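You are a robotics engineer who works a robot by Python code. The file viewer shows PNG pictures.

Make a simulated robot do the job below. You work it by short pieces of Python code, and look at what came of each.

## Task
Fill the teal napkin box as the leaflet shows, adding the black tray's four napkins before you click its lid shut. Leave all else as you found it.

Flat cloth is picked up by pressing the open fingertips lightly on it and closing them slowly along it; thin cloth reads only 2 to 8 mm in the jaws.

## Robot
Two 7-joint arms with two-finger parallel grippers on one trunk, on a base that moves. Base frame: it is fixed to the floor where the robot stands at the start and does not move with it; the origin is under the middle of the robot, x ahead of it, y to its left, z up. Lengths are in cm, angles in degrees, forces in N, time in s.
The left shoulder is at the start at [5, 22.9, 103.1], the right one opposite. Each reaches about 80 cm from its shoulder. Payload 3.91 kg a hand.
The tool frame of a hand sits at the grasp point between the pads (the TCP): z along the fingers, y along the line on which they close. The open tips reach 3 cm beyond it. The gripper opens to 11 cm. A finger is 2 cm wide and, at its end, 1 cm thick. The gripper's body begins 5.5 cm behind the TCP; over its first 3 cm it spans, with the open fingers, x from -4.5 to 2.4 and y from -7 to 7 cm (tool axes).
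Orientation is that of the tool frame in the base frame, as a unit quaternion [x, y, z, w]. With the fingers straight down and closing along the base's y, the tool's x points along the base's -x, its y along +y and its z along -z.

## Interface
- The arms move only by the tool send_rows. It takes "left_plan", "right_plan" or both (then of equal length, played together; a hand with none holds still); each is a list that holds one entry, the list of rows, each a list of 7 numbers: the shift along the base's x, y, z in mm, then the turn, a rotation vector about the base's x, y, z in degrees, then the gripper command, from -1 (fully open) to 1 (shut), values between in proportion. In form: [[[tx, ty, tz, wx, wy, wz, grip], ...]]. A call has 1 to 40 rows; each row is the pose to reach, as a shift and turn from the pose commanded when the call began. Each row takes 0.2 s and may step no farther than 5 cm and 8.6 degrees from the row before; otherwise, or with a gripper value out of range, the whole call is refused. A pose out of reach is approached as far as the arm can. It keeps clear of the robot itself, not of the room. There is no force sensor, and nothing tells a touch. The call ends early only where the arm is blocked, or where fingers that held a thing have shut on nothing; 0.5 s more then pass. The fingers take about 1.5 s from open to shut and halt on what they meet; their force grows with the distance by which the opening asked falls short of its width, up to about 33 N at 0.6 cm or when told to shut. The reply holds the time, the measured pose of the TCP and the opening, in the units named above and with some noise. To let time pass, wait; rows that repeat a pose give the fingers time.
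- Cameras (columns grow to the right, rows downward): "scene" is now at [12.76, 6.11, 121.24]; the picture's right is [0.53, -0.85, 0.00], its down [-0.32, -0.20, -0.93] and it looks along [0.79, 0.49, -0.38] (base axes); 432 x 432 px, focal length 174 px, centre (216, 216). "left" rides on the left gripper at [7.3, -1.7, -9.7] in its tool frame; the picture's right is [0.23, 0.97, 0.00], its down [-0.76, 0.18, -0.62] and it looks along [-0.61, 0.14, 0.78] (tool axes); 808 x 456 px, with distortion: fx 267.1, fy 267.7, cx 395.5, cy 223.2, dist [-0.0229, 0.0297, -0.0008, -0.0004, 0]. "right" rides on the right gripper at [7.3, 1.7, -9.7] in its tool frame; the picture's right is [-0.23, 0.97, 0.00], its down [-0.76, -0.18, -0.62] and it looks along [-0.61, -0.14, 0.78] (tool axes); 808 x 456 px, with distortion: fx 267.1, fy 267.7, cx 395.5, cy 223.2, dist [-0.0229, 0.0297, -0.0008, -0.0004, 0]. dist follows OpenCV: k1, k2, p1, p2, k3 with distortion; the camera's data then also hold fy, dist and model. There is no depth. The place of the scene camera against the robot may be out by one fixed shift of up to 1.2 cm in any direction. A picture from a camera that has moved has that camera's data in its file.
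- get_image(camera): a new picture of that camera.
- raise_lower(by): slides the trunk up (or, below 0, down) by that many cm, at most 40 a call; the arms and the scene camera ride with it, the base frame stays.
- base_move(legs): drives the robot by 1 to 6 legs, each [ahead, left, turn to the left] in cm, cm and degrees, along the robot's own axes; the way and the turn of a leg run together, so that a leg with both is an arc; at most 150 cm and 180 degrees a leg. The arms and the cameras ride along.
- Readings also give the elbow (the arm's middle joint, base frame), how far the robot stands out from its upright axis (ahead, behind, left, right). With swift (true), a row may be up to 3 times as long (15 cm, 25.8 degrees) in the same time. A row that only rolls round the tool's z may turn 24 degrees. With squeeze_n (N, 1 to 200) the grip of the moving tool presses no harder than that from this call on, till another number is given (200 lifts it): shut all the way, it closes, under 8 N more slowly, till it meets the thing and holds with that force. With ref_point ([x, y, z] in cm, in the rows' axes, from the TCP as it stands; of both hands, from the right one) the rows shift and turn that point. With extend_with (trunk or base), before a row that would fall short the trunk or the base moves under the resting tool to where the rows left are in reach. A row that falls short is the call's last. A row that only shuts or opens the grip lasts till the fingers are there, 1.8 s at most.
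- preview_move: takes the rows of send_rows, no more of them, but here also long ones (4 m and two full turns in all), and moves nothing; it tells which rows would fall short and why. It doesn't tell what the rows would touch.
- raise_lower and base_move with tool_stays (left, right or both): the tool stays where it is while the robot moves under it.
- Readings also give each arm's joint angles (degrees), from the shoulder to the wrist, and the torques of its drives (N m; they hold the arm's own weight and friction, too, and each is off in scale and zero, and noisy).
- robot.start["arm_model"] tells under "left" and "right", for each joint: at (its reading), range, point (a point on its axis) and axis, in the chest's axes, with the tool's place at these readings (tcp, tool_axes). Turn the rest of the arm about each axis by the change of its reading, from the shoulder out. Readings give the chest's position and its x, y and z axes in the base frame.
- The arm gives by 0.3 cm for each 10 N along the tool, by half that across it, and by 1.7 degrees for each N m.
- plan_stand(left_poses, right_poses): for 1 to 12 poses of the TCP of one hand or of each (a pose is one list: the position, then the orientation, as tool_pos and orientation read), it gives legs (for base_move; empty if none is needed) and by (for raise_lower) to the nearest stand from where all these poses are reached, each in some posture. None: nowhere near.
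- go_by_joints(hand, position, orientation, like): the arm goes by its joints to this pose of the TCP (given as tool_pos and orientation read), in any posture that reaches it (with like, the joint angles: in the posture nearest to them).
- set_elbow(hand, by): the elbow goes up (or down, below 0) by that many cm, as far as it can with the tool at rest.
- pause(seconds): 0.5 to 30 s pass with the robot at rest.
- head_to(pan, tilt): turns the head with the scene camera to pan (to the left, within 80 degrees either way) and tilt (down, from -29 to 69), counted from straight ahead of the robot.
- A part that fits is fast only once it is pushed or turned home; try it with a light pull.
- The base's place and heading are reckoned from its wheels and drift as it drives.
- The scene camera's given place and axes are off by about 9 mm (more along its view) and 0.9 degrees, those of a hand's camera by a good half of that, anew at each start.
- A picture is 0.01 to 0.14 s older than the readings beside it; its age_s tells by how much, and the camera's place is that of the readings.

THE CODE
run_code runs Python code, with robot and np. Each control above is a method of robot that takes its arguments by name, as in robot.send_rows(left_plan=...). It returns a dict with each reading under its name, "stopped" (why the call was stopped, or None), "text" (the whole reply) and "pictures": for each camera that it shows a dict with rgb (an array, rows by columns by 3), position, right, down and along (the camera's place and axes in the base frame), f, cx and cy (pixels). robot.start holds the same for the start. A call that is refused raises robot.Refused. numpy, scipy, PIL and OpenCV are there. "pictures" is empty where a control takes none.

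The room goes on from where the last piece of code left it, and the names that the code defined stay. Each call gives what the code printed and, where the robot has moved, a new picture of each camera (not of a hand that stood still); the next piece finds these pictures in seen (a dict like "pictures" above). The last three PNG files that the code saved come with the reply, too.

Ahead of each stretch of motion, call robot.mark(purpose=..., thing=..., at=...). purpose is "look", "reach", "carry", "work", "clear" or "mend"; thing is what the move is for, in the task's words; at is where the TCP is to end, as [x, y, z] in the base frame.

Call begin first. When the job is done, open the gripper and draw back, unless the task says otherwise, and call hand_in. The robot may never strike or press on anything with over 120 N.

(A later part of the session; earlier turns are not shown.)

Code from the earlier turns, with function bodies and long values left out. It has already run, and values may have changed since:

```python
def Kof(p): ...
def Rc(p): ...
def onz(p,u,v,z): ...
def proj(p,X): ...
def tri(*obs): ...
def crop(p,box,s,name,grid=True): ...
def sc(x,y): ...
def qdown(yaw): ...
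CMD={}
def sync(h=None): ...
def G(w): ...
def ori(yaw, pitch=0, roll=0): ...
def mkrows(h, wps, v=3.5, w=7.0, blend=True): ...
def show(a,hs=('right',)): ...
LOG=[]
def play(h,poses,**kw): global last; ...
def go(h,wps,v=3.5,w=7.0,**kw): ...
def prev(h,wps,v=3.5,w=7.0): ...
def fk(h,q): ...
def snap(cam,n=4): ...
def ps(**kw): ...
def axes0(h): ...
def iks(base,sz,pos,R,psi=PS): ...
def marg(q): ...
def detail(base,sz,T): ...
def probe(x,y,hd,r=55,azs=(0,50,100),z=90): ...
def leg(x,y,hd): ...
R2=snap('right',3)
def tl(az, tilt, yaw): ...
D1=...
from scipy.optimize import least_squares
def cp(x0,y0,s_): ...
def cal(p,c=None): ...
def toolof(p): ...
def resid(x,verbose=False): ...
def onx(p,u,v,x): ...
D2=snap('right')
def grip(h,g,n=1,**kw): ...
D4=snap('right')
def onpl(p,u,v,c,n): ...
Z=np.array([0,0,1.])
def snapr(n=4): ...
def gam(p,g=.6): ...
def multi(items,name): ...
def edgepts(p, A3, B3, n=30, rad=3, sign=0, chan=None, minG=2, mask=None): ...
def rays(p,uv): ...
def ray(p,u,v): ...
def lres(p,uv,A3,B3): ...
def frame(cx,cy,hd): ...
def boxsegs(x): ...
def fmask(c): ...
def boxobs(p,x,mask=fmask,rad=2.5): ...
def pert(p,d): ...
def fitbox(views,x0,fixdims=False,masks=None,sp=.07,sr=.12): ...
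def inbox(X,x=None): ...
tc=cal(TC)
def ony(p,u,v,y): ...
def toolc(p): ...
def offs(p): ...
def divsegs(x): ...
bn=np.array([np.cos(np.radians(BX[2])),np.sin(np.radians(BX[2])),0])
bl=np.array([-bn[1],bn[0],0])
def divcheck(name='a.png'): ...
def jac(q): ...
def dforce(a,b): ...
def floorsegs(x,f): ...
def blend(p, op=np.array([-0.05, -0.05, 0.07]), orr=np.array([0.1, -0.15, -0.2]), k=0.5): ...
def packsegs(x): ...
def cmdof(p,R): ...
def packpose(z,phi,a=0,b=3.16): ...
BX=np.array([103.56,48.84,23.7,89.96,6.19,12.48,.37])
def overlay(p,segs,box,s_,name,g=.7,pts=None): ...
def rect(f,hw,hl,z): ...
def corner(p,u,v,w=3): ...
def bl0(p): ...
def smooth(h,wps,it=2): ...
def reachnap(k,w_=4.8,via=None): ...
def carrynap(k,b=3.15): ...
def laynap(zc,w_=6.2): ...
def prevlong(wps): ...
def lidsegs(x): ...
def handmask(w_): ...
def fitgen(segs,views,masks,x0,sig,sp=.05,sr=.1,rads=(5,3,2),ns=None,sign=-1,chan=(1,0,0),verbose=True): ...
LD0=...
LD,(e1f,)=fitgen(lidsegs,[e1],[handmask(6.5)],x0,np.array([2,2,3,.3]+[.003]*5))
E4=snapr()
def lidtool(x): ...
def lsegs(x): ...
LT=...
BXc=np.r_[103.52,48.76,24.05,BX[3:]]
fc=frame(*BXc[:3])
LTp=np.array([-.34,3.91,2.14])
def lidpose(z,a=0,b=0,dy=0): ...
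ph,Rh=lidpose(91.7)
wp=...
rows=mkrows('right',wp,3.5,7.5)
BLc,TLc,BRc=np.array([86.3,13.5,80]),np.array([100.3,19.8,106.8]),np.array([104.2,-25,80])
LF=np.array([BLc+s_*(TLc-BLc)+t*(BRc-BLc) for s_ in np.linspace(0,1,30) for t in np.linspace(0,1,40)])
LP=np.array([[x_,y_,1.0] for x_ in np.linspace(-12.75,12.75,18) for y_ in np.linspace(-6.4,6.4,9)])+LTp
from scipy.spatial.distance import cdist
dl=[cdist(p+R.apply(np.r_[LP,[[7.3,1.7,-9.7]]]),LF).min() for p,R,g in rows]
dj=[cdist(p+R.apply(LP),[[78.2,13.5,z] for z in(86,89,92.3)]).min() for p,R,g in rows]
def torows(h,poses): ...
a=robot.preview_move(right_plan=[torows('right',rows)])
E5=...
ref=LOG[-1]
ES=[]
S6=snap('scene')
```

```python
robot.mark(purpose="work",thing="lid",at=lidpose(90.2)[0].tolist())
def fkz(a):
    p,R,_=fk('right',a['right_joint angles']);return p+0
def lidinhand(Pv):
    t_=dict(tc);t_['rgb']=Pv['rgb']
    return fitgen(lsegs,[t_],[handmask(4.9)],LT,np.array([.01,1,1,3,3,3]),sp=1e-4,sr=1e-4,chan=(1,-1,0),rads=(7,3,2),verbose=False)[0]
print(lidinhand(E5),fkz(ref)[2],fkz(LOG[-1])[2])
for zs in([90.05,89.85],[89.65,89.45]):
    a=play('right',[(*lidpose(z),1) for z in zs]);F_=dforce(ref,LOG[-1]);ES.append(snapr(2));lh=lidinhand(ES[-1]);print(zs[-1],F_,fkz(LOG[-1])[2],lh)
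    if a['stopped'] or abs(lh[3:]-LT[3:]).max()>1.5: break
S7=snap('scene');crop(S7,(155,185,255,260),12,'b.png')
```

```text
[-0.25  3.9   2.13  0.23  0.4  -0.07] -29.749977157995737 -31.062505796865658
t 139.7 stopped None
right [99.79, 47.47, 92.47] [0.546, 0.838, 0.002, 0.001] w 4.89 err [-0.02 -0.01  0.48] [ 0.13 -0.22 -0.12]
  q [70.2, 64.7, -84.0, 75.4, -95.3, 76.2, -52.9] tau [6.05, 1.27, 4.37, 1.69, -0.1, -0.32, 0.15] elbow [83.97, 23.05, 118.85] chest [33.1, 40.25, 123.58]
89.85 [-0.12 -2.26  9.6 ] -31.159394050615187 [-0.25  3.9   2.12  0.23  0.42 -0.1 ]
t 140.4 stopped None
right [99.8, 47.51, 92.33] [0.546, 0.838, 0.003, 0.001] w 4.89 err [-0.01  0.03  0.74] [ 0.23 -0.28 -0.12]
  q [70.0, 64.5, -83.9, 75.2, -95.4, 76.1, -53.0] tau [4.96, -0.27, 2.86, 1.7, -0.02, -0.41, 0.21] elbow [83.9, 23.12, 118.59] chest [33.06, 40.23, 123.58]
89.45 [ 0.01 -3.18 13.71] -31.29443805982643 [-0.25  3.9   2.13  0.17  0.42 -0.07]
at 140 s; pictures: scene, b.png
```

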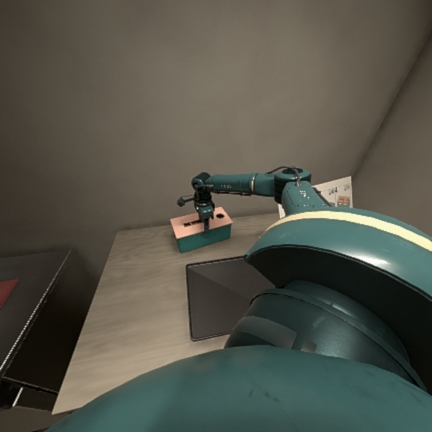

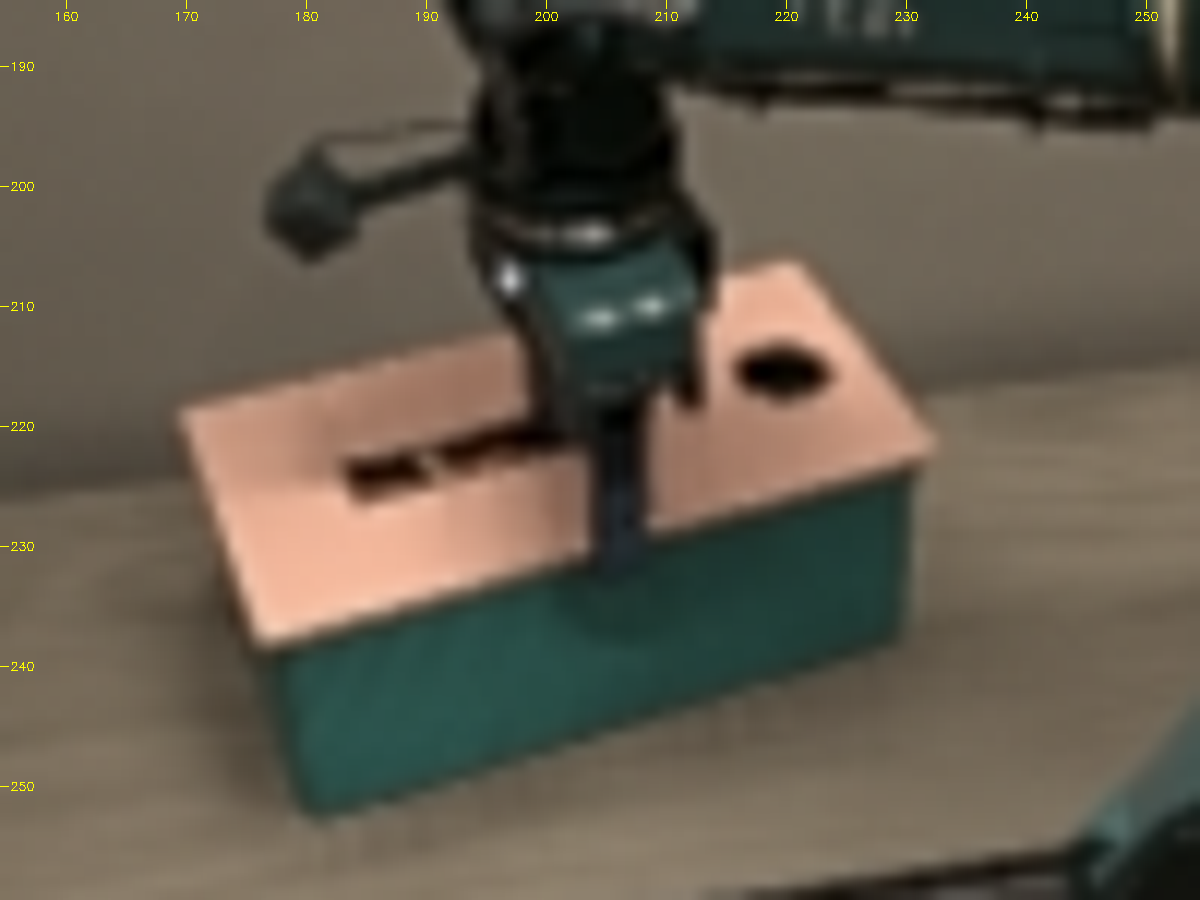

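```python
a=play('right',[(*lidpose(z),1) for z in(89.25,89.05)]);F_=dforce(ref,LOG[-1]);ES.append(snapr(3));print(F_,fkz(LOG[-1])[2],lidinhand(ES[-1]));S8=snap('scene')
assert not a['stopped']
a=play('right',[(*lidpose(z),1) for z in(89.6,90.1,90.4,90.65,90.8)]);F_=dforce(ref,LOG[-1]);ES.append(snapr(3));print(F_,fkz(LOG[-1])[2],lidinhand(ES[-1]));S9=snap('scene')
multi([(S6,(165,200,240,260),7),(S8,(165,200,240,260),7),(S9,(165,200,240,260),7)],'a.png')
multi([(gam(e),(410,0,510,170),4) for e in(E5,ES[0],ES[-2],ES[-1])],'b.png')
```

```text
t 141.0 stopped None
right [99.79, 47.52, 92.33] [0.546, 0.838, 0.003, 0.001] w 4.89 err [-0.02  0.04  1.14] [ 0.23 -0.28 -0.12]
  q [69.9, 64.4, -83.9, 74.9, -95.3, 76.1, -53.2] tau [1.45, -0.67, 0.96, 2.34, 0.27, -0.58, 0.18] elbow [83.9, 23.12, 118.59] chest [32.99, 40.27, 123.57]
[ 1.03 -4.32 21.17] -31.3956892105543 [-0.25  3.9   2.13  0.21  0.42 -0.05]
t 142.3 stopped None
right [99.71, 47.46, 92.81] [0.545, 0.838, -0.003, -0.001] w 4.89 err [-0.1  -0.02 -0.13] [-0.23  0.28 -0.03]
  q [70.5, 64.8, -83.6, 75.6, -95.1, 77.3, -53.0] tau [12.78, 4.07, 8.55, 1.49, -0.28, -0.01, 0.1] elbow [83.95, 23.0, 118.74] chest [33.19, 40.42, 123.58]
[-0.35 -0.08 -6.84] -30.704604714327502 [-0.25  3.9   2.13  0.22  0.36 -0.07]
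at 142 s; pictures: scene, right, a.png, b.png
```

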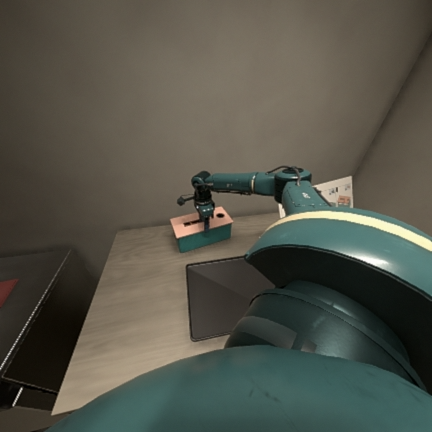

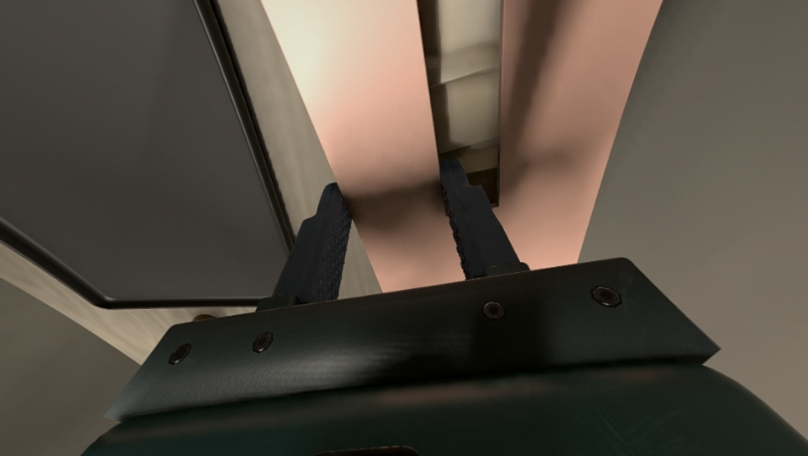

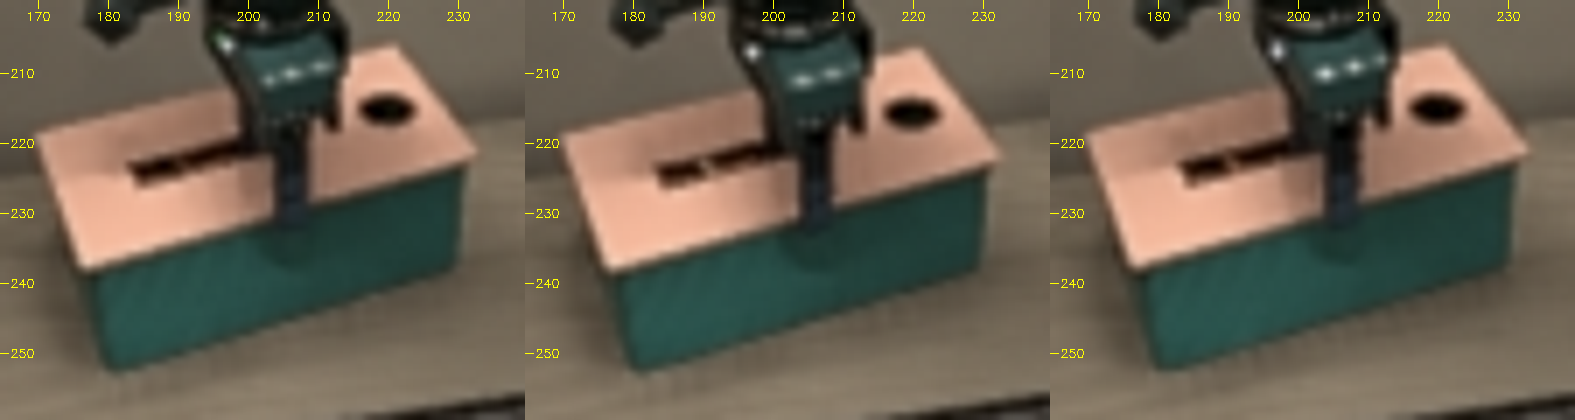

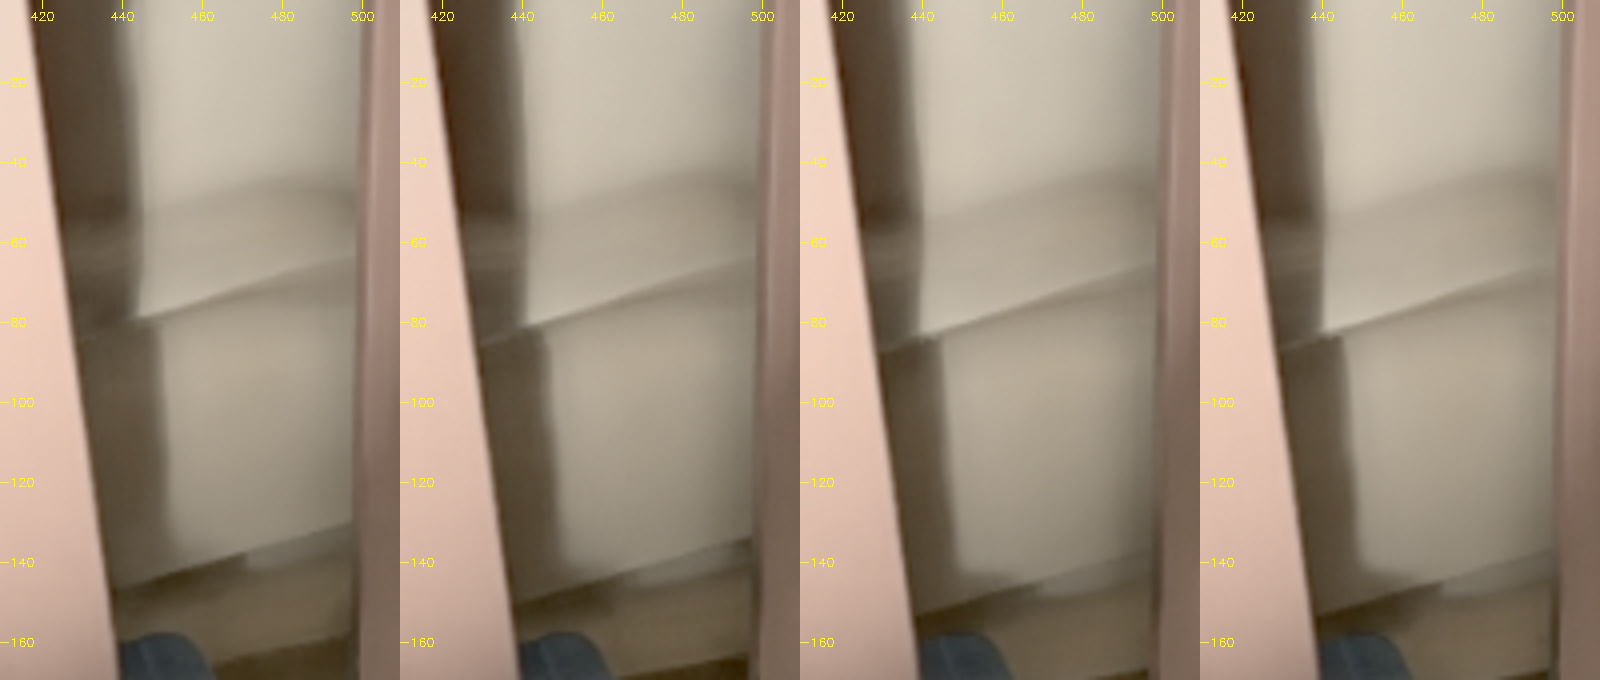

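```python
play('right',[(*lidpose(z),1) for z in(90.5,90.3,90.22)]);print(dforce(ref,LOG[-1]))
robot.mark(purpose="clear",thing="lid",at=fc(-4,-4,99).tolist())
p,R,g=CMD['right']
grip('right',G(6.3))
go('right',smooth('right',[(p+4*Z,None,None),(fc(-4,-4,99),ori(272),None)]),v=2.5)
J1=snapr()
x0=np.r_[BXc[:2],BXc[2]+180,90.25,LD[4:]];j1=blend(J1,np.zeros(3),np.zeros(3),1.0)
LB,(j1f,)=fitgen(lidsegs,[j1],[handmask(6.3)],x0,np.array([2,2,3,.3]+[.003]*5),chan=(1,-1,0));print(LB)
overlay(j1f,lidsegs(LB),(230,0,640,300),3.6,'a.png',1)
```

```text
t 143.2 stopped None
right [99.78, 47.43, 92.51] [0.544, 0.839, 0.001, 0.001] w 4.89 err [-0.03 -0.05  0.15] [ 0.03 -0.16  0.13]
  q [72.1, 64.8, -86.7, 75.6, -94.3, 75.4, -52.7] tau [10.35, 2.16, 7.31, 0.68, -0.24, -0.13, 0.02] elbow [83.58, 23.02, 118.98] chest [33.15, 40.41, 123.6]
[-0.99 -0.89 -0.4 ]
t 143.9 stopped None
right [99.81, 47.46, 92.54] [0.544, 0.839, 0.001, 0.001] w 6.34 err [ 0.   -0.02  0.18] [ 0.03 -0.16  0.13]
  q [72.0, 64.8, -86.7, 75.6, -94.4, 75.4, -52.7] tau [10.25, 2.84, 6.5, 0.8, -0.1, 0.18, 0.06] elbow [83.93, 23.1, 119.09] chest [33.14, 40.41, 123.6]
t 145.6 stopped None
right [101.36, 43.51, 98.98] [0.694, 0.72, 0.0, -0.002] w 6.34 err [-0.14  0.03 -0.02] [0.16 0.16 0.11]
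  q [77.0, 72.0, -82.9, 78.5, -92.7, 83.9, -35.5] tau [9.0, 1.58, 6.55, 1.01, -0.16, 0.17, 0.02] elbow [83.02, 19.48, 121.11] chest [33.14, 40.41, 123.6]
[-0.   -0.   -0.   -0.01  0.    0.  ] [(16, 0.0), 0, (15, -0.01), (10, 0.0), (6, 0.04), 0, (4, -0.14), (4, 0.03)]
[103.54  48.92 203.98  90.26   6.42  12.75   1.4    1.64  -8.2 ]
at 146 s; pictures: scene, right, a.png
```

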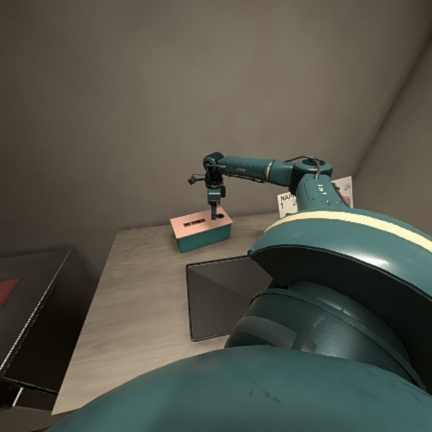

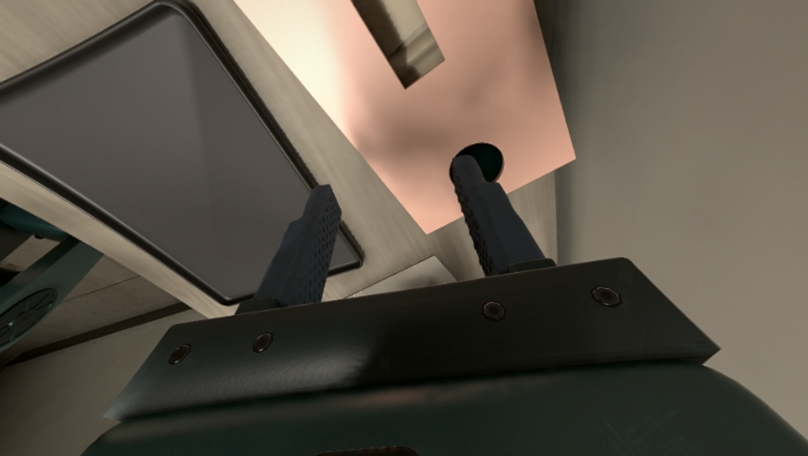

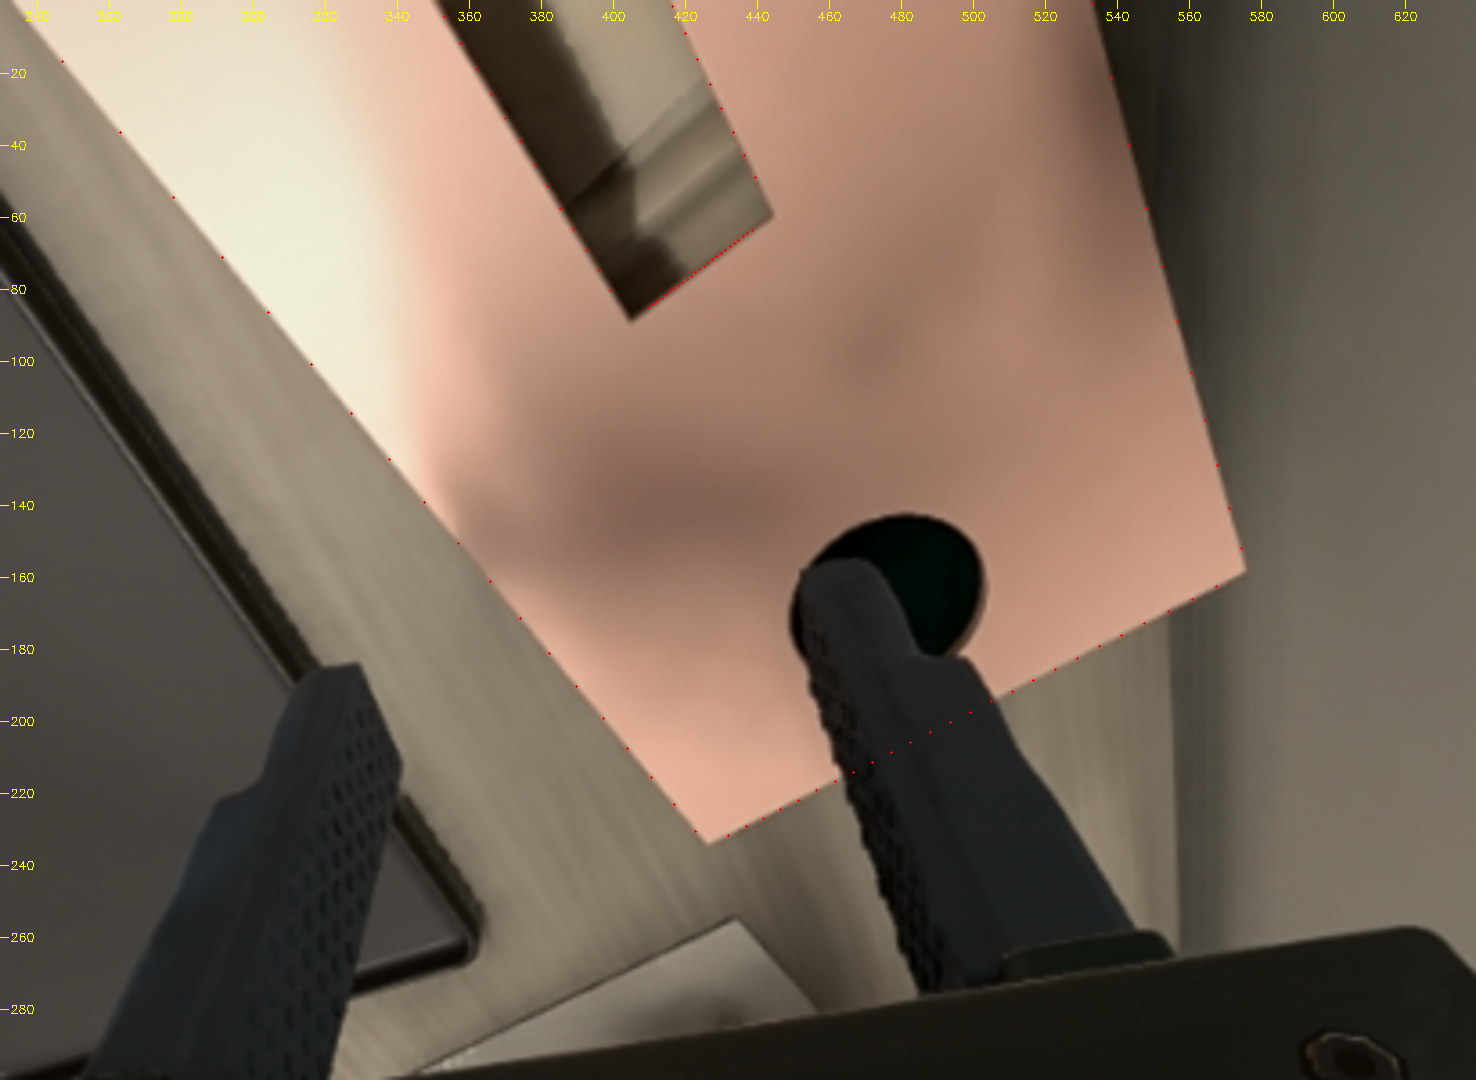

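```python
robot.mark(purpose="reach",thing="red-capped tube",at=[78.3,13.6,93.5])
wp=smooth('right',[([86,30,100],ori(222),None),([78.4,13.6,99.5],ori(188),None),([78.3,13.55,97.5],ori(186),None)])
a=prev('right',wp,4,7.5);assert 'every row' in a['text']
go('right',wp,4,7.5)
J2=snapr();crop(J2,(300,90,500,260),7,'a.png')
```

```text
every row is in reach
t 148.7 stopped None
right [78.25, 13.59, 97.41] [0.999, 0.054, 0.001, 0.0] w 6.34 err [-0.05  0.04 -0.09] [ 0.01 -0.11  0.19]
  q [73.8, 142.0, -102.8, 129.1, -94.6, 64.2, 30.6] tau [-4.37, 1.79, 5.58, 0.71, -0.04, 0.23, 0.11] elbow [55.4, -0.79, 129.65] chest [33.23, 40.48, 123.59]
at 149 s; pictures: scene, right, a.png
```

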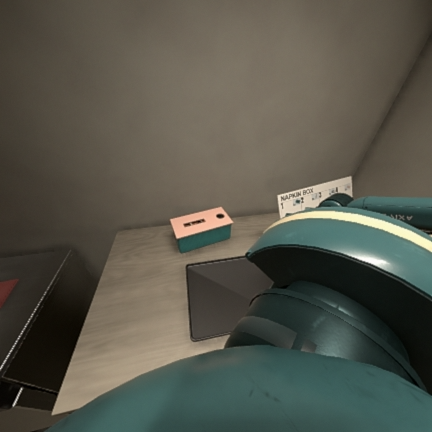

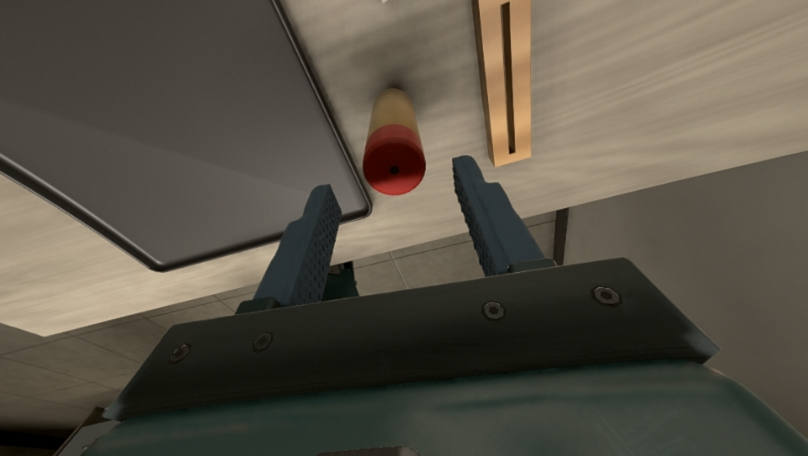

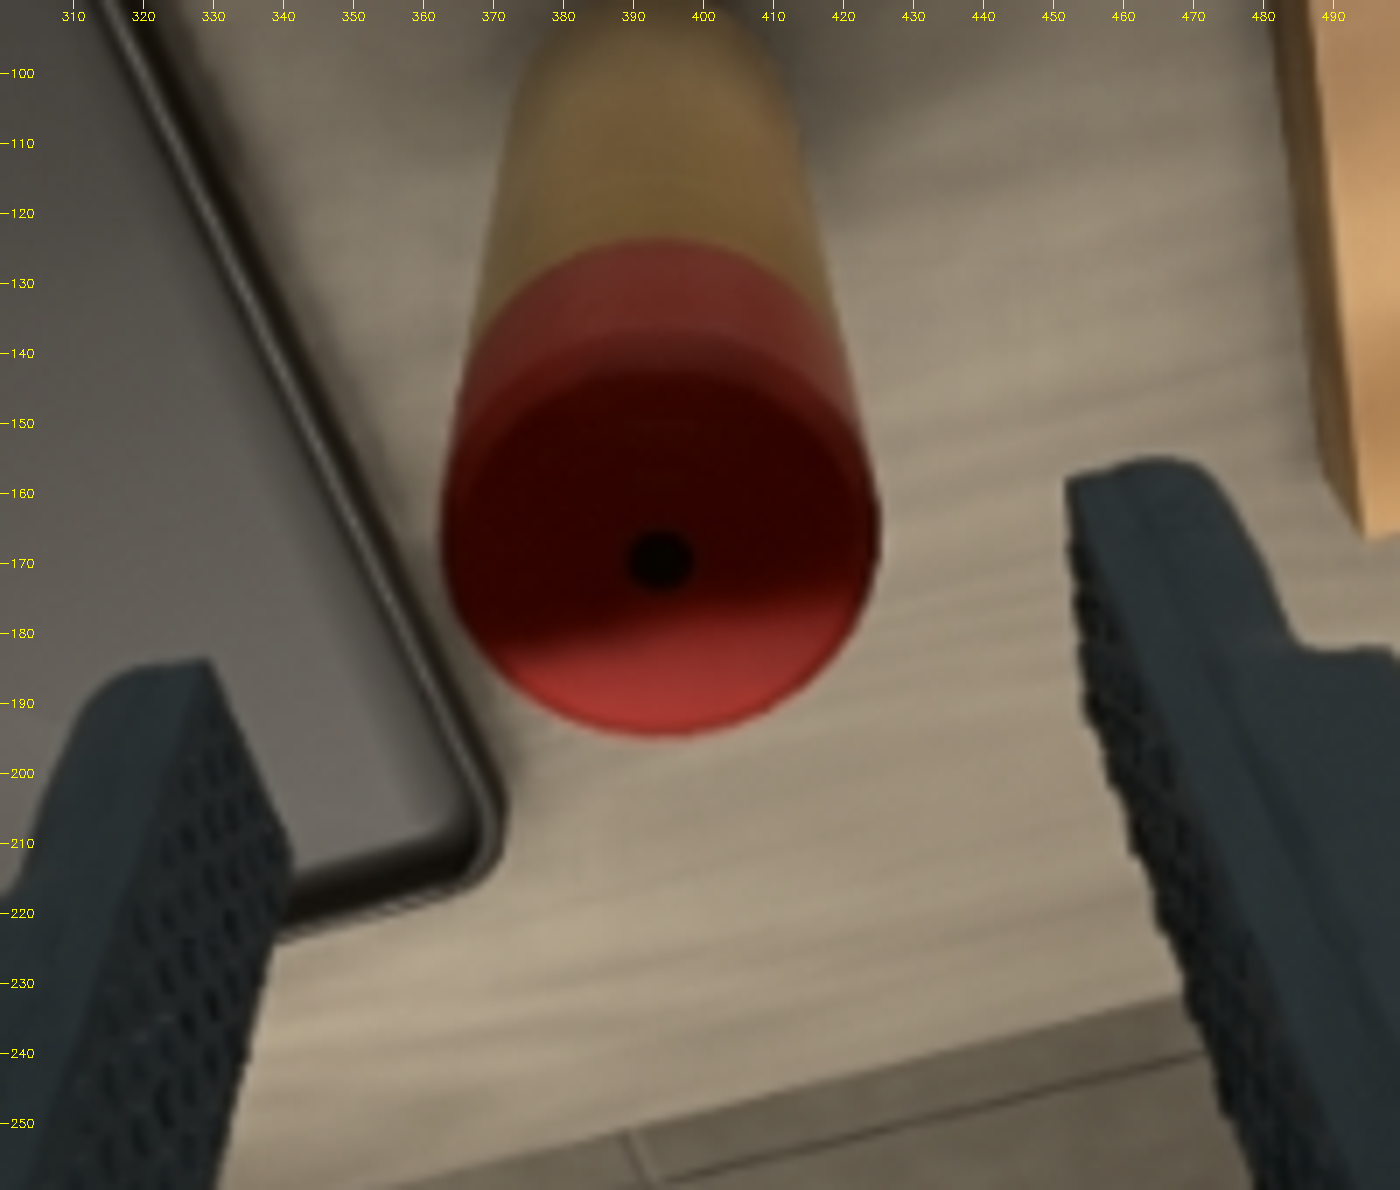

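```python
def blc(p): return blend(p,np.zeros(3),np.zeros(3),1.0)
j2=blc(J2);c=onz(j2,393.9,169.7,92.33);print(c,np.linalg.norm(onz(j2,362.4,166,92)-onz(j2,425.4,166,92)),onz(j2,392.5,88,80))
print('hole dia',np.linalg.norm(onz(e1f,431.7,255,81.09)-onz(e1f,470,253.5,81.09)))
assert np.linalg.norm(c[:2]-[78.3,13.55])<1
t=c*[1,1,0];robot.mark(purpose="reach",thing="red-capped tube",at=(t+93.45*Z).tolist())
play('right',[(t+z*Z,ori(186),G(w_)) for z,w_ in((96.8,6),(95.5,5.6),(94.2,5.2),(93.45,5.2))])
J3=snapr();print(tri((j2,393.9,169.7),(blc(J3),*proj(blc(J3),c)[0])),proj(blc(J3),c))
grip('right',1)
J4=snapr();multi([(gam(J3,.8),(325,85,465,250),5.7),(gam(J4,.8),(325,85,465,250),5.7)],'a.png')
```

```text
[78.16 13.49 92.33] 3.8520499170803157 [80.11 13.3  80.  ]
hole dia 4.015447102992117
t 149.9 stopped None
right [78.13, 13.54, 93.41] [0.999, 0.053, 0.001, 0.0] w 5.17 err [-0.03  0.05 -0.04] [ 0.01 -0.11  0.07]
  q [75.6, 138.3, -111.5, 126.6, -100.6, 58.6, 33.2] tau [-3.81, 1.66, 5.32, 1.22, -0.16, 0.1, 0.08] elbow [56.95, -0.78, 128.39] chest [33.23, 40.48, 123.55]
(array([78.16, 13.49, 92.33]), [0.0, 0.0]) [[392.9  206.56]]
t 150.7 stopped None
right [78.14, 13.55, 93.42] [0.999, 0.053, 0.001, 0.0] w 3.69 err [-0.02  0.06 -0.03] [ 0.01 -0.11  0.07]
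  q [75.6, 138.3, -111.5, 126.6, -100.6, 58.5, 33.2] tau [-3.99, 1.81, 5.29, 1.53, -0.11, 0.13, 0.07] elbow [56.95, -0.78, 128.39] chest [33.23, 40.48, 123.55]
at 151 s; pictures: scene, right, a.png
```

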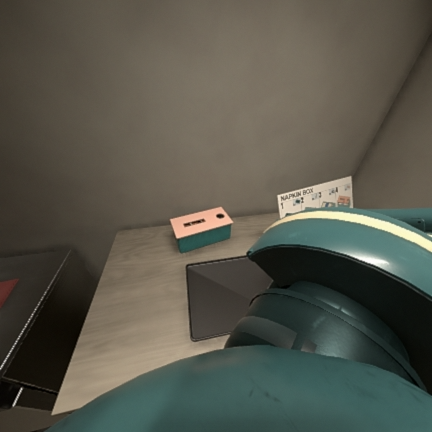

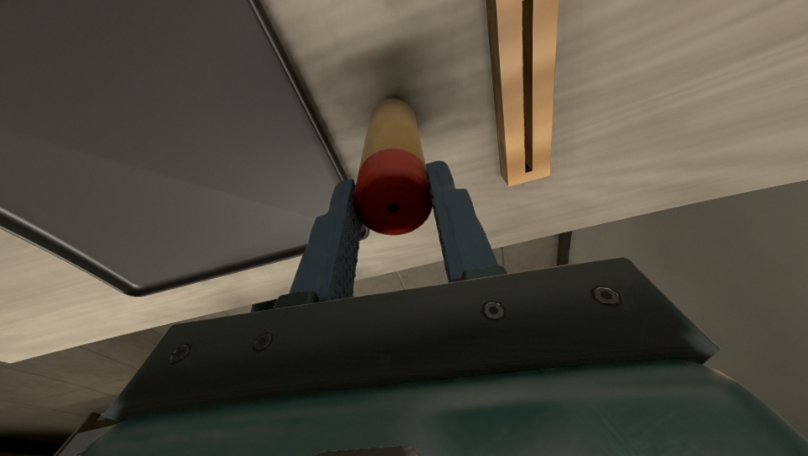

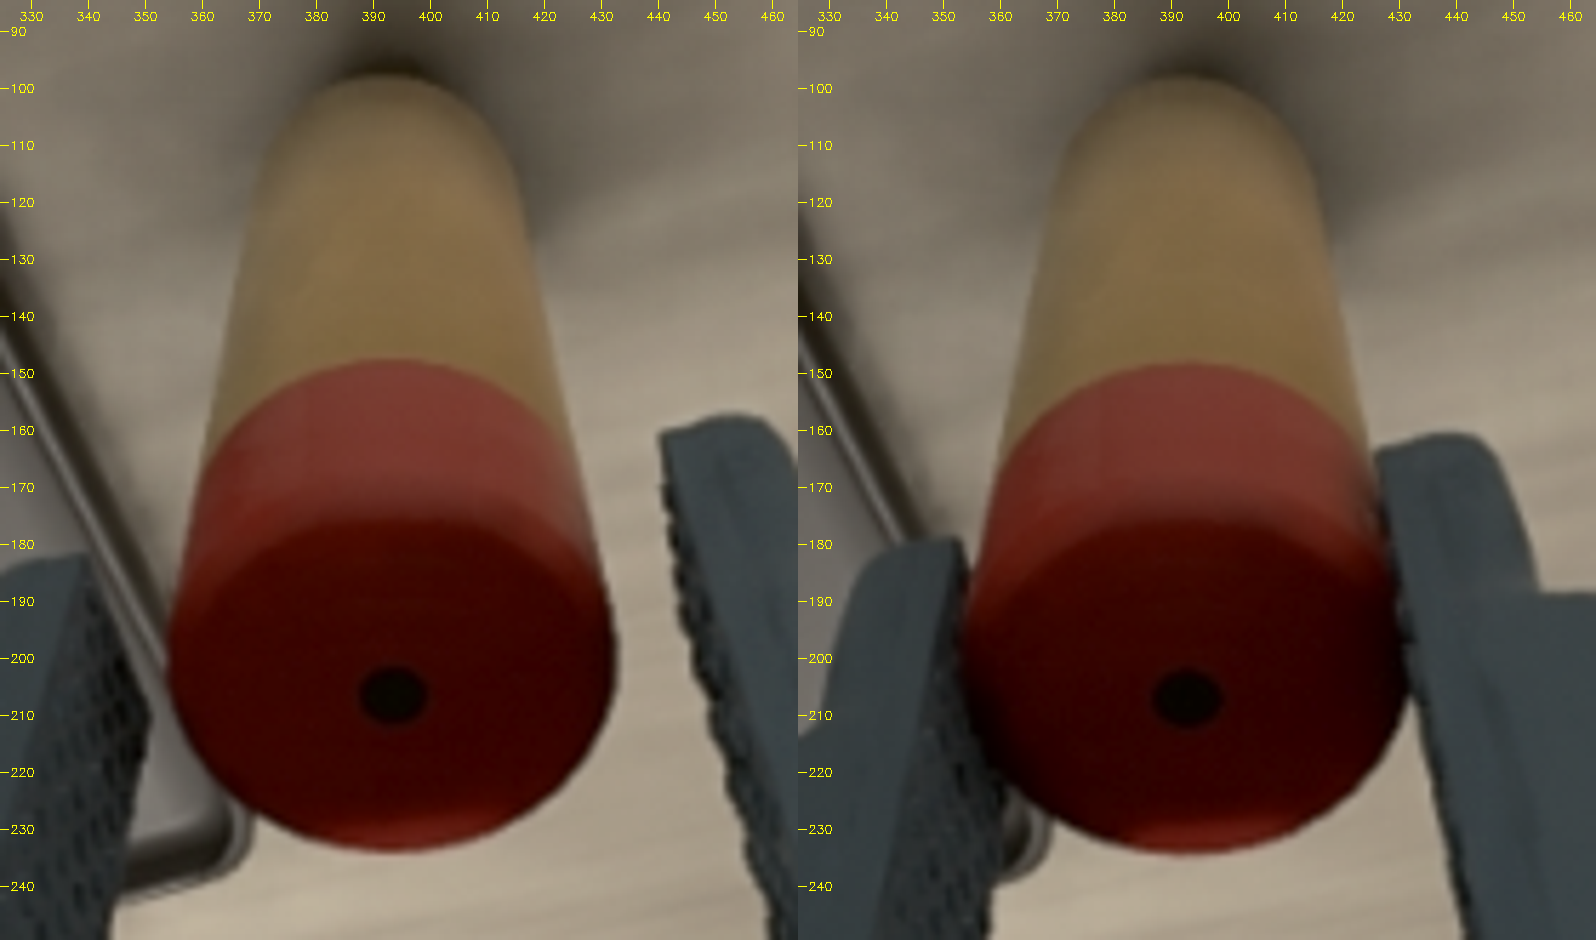

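```python
def circle_fit(p,c,r,z,mask,ang=np.arange(0,360,10),chan=(1,0,0),sign=0,rad=3):
    pts=[]
    for t in np.radians(ang):
        d=np.array([np.cos(t),np.sin(t),0]);tg=np.array([-d[1],d[0],0]);X=np.r_[c[:2],z]+r*d
        e=edgepts(p,X-.02*tg,X+.02*tg,2,rad,sign=sign,chan=chan,mask=mask,minG=3)
        if len(e): pts.append(onz(p,*e[0],z)[:2])
    pts=np.array(pts);s_=least_squares(lambda x:(np.linalg.norm(pts-x[:2],axis=1)-x[2])/.03,[c[0],c[1],r],loss='cauchy');return s_.x,len(pts)
x,V=fitgen(lidsegs,[cal(R2),cal(D1),cal(D2),cal(D4)],[handmask(11),handmask(6.1),handmask(2.9),handmask(.3)],LD0,np.ones(9),sp=.08,verbose=False)
for v in V[2:]:
    cf,n=circle_fit(v,frame(*x[:3])(0,9.15,0),2.03,x[3],None);print(inbox([*cf[:2],0],x),cf[2],n)
fL=frame(*LB[:3]);cf,n=circle_fit(j1f,fL(0,9.15,0),2.03,LB[3],handmask(6.3));print(inbox([*cf[:2],0],LB),cf[2],n)
hc=fL(0,9.15,0)
robot.mark(purpose="carry",thing="red-capped tube",at=(hc+93.8*Z).tolist())
p=CMD['right'][0]
wp=smooth('right',[(p+[0,.5,4],None,1),([84,28,102],ori(194),1),(hc+[-11,-5,106.3],ori(201),1),(hc+106*Z,ori(204),1),(hc+104.5*Z,None,1)])
rows=mkrows('right',wp,3.2,7.5);print(min(cdist(p-np.outer([0,7,13.5],Z),LF).min() for p,R,g in rows))
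a=prev('right',wp,3.2,7.5);assert 'every row' in a['text']
play('right',rows)
J5=snapr();j5=blc(J5)
LB5,(j5f,)=fitgen(lidsegs,[j5],[lambda c,m=handmask(3.7):m(c) or(350<c[0]<435 and c[1]>90)],LB,np.array([2,2,3,.3]+[.003]*5),chan=(1,-1,0));print(LB5)
multi([(gam(J4,.8),(335,75,455,225),6.5),(gam(J5,.8),(335,75,455,225),6.5)],'a.png')
```

```text
[-0.03  9.27  0.  ] 2.059153564844604 36
[-0.01  9.29  0.  ] 2.045990024059669 36
[-0.03  9.23  0.  ] 1.9778604244756848 13
8.27408068281289
every row is in reach
t 154.3 stopped None
right [107.26, 40.53, 104.47] [0.978, 0.207, 0.003, 0.001] w 3.69 err [-0.   -0.03 -0.03] [-0.04 -0.36 -0.1 ]
  q [78.0, 68.2, -71.9, 62.1, -97.4, 93.8, 19.2] tau [9.4, 2.31, 6.07, 1.9, -0.15, 0.03, 0.13] elbow [83.69, 21.46, 121.59] chest [33.23, 40.4, 123.73]
[ 0.   -0.   -0.   -0.02 -0.02 -0.  ] [(16, -0.4), (17, -0.18), (36, 0.06), (8, 0.03), (12, -0.88), (3, -1.06), (12, -0.06), (4, 0.15)]
[103.43  49.05 204.2   90.27   6.42  12.75   1.4    1.64  -8.2 ]
at 154 s; pictures: scene, right, a.png
```

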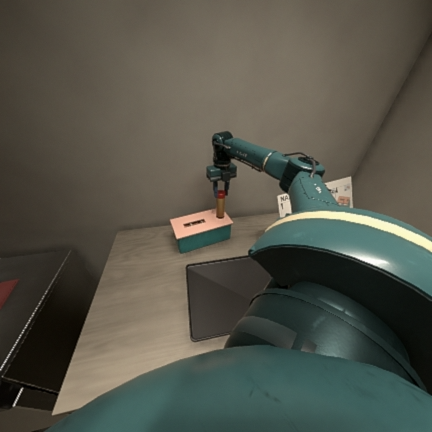

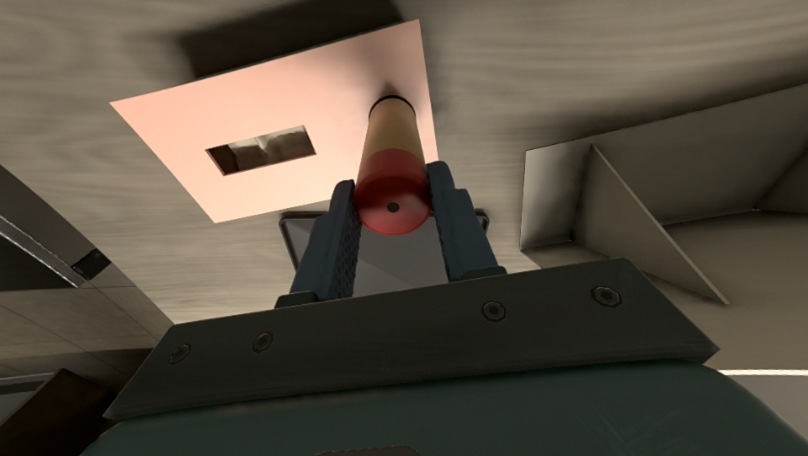

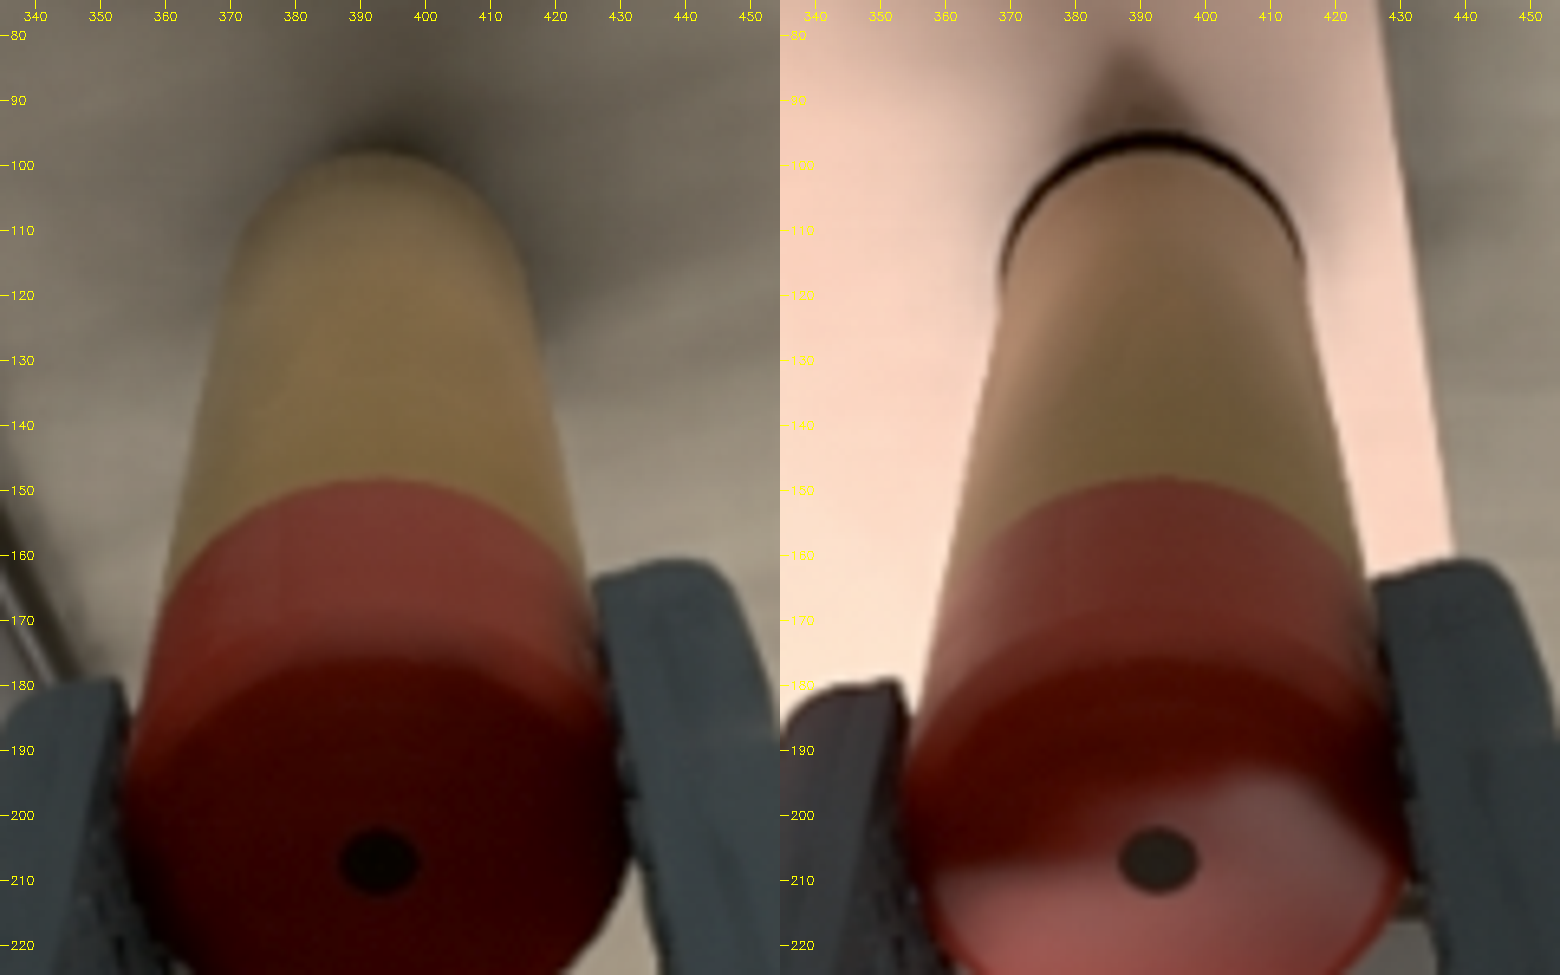

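```python
def arcpts(p,c,r,z,angs,sign,rad=2.5):
    pts=[]
    for t in np.radians(angs):
        d=np.array([np.cos(t),np.sin(t),0]);tg=np.array([-d[1],d[0],0]);X=np.r_[c[:2],z]+r*d
        e=edgepts(p,X-.02*tg,X+.02*tg,2,rad,sign=sign,chan=(.5,.5,0),minG=5)
        if len(e): pts.append(onz(p,*e[0],z)[:2])
    return np.array(pts)
tp,tR=toolc(j5);h5=frame(*LB5[:3])(0,9.27,0)
fitc=lambda pts,c,r:least_squares(lambda x:(np.linalg.norm(pts-x,axis=1)-r)/.03,c[:2],loss='cauchy').x
pts=arcpts(j5,h5,2.05,90.26,np.arange(-55,80,8),1);hh=fitc(pts,h5,2.03);print(len(pts),'hole',hh,h5)
pts=arcpts(j5,tp,1.85,91.15,np.arange(-45,70,8),-1);tb=fitc(pts,tp,1.87);print(len(pts),'tube foot',tb,'cap',onz(j5,392.7,207.1,103.38),'tcp',tp)
print(inbox([*tb,0],np.r_[hh,24]),inbox(tp,np.r_[hh,24]),inbox(tp,np.r_[h5[:2],24]))
print('J3',onz(blc(J3),392.3,97.6,80.1),onz(blc(J3),393.4,206.5,92.33))
```

```text
5 hole [106.99  40.54] [107.23  40.59   0.  ]
Traceback (most recent call last):
  File "code91", line 12, in <module>
    pts=arcpts(j5,tp,1.85,91.15,np.arange(-45,70,8),-1);tb=fitc(pts,tp,1.87);print(len(pts),'tube foot',tb,'cap',onz(j5,392.7,207.1,103.38),'tcp',tp)
                                                           ~~~~^^^^^^^^^^^^^
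  File "code91", line 10, in <lambda>
    fitc=lambda pts,c,r:least_squares(lambda x:(np.linalg.norm(pts-x,axis=1)-r)/.03,c[:2],loss='cauchy').x
                        ~~~~~~~~~~~~~^^^^^^^^^^^^^^^^^^^^^^^^^^^^^^^^^^^^^^^^^^^^^^^^^^^^^^^^^^^^^^^^^^^
  File "code91", line 10, in <lambda>
    fitc=lambda pts,c,r:least_squares(lambda x:(np.linalg.norm(pts-x,axis=1)-r)/.03,c[:2],loss='cauchy').x
                                                               ~~~^~
ValueError: operands could not be broadcast together with shapes (0,) (2,)
at 154 s; pictures: none, as the robot has not moved
```

```python
pts=arcpts(j5,h5,2.05,90.26,np.arange(-55,80,8),-1,3.5);hh=fitc(pts,h5,2.03);print(len(pts),'hole',hh,h5)
pts=arcpts(j5,tp,1.85,91.15,np.arange(-45,70,8),1,3.5);tb=fitc(pts,tp,1.87);print(len(pts),'tube foot',tb,'cap',onz(j5,392.7,207.1,103.38),'tcp',tp)
print(inbox([*tb,0],np.r_[hh,24]),inbox(tp,np.r_[hh,24]),inbox(tp,np.r_[h5[:2],24]))
print('J3',onz(blc(J3),392.3,97.6,80.1),onz(blc(J3),393.4,206.5,92.33))
```

```text
17 hole [107.24  40.58] [107.23  40.59   0.  ]
15 tube foot [107.37  40.6 ] cap [107.23  40.56 103.38] tcp [107.26  40.56 104.5 ]
[ 0.13 -0.04  0.  ] [  0.01  -0.04 104.5 ] [  0.02  -0.05 104.5 ]
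J3 [80.14 13.24 80.1 ] [78.16 13.47 92.33]
at 154 s; pictures: none, as the robot has not moved
```

```python
ref=LOG[-1];p,R,g=CMD['right'];t=p*[1,1,0]-.08*bn+.04*bl
for zs in([104.25,103.85,103.4,102.9],[102,100.5,99,97.5,96.2,95.3],[94.8,94.4,94.1]):
    a=play('right',[(t+z*Z,R,1) for z in zs]);F_=dforce(ref,LOG[-1]);print(zs[-1],F_)
    if a['stopped'] or F_[2]>3.5: break
J6=snapr()
```

```text
t 155.4 stopped None
right [107.16, 40.6, 103.01] [0.978, 0.206, 0.003, 0.001] w 3.69 err [-0.01  0.04  0.11] [-0.04 -0.36 -0.21]
  q [76.1, 68.3, -72.2, 62.5, -97.0, 91.6, 19.5] tau [9.54, 2.19, 6.03, 1.74, -0.07, 0.02, 0.11] elbow [83.93, 21.47, 121.33] chest [33.24, 40.42, 123.73]
102.9 [ 0.08 -0.15 -0.02]
t 157.7 stopped None
right [107.11, 40.51, 95.39] [0.978, 0.206, 0.003, 0.001] w 3.69 err [-0.06 -0.05  0.09] [-0.04 -0.36 -0.21]
  q [71.4, 66.6, -79.4, 59.3, -93.3, 80.5, 18.6] tau [10.13, 3.92, 5.81, 1.09, -0.16, 0.23, 0.09] elbow [84.04, 22.35, 119.34] chest [33.12, 40.4, 123.45]
95.3 [ 0.25  1.65 -2.13]
t 158.7 stopped None
right [107.22, 40.65, 94.11] [0.978, 0.206, 0.003, 0.001] w 3.69 err [0.05 0.09 0.01] [-0.04 -0.36 -0.21]
  q [70.1, 65.8, -79.6, 58.2, -93.0, 78.9, 18.2] tau [9.83, 3.87, 5.71, 1.41, -0.14, 0.11, 0.12] elbow [83.76, 22.23, 119.09] chest [33.13, 40.4, 123.45]
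94.1 [ 0.02  1.1  -1.34]
at 159 s; pictures: scene, right
```

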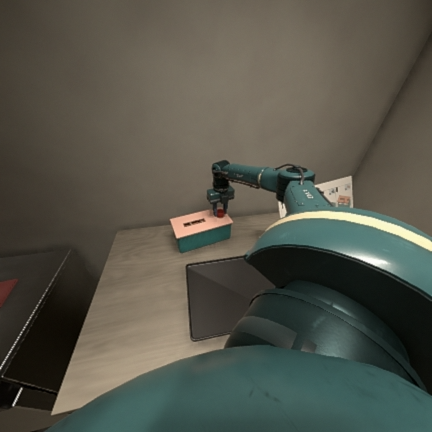

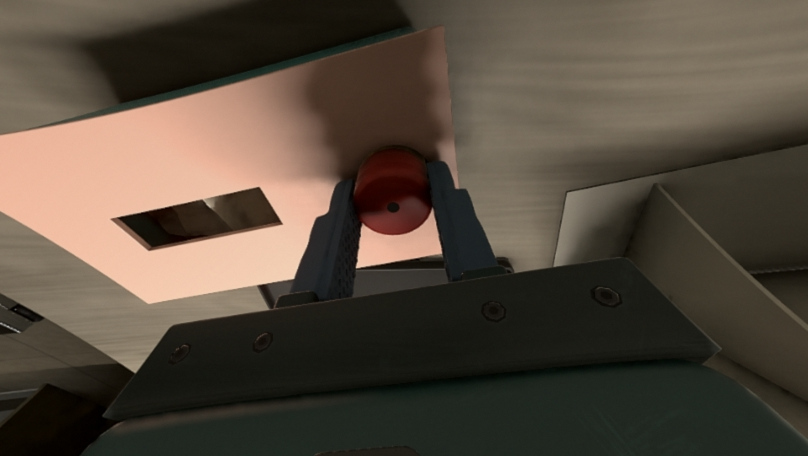

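```python
robot.mark(purpose="work",thing="red-capped tube",at=(t+93.7*Z).tolist())
ref=LOG[-1]
a=play('right',[(t+z*Z,R,1) for z in(93.8,93.5,93.25)]);print(dforce(ref,LOG[-1]))
J7=snapr();crop(gam(J7,.7),(320,110,480,250),7,'a.png')
```

```text
t 159.4 stopped None
right [107.26, 40.66, 93.83] [0.979, 0.205, 0.004, 0.001] w 3.69 err [0.09 0.1  0.58] [-0.02 -0.47 -0.35]
  q [69.6, 65.6, -79.5, 57.7, -92.9, 78.4, 18.0] tau [5.78, 1.69, 3.53, 1.51, -0.1, -0.04, 0.17] elbow [83.91, 22.42, 118.73] chest [33.09, 40.44, 123.36]
[-0.44 -1.04 10.24]
at 159 s; pictures: scene, a.png
```

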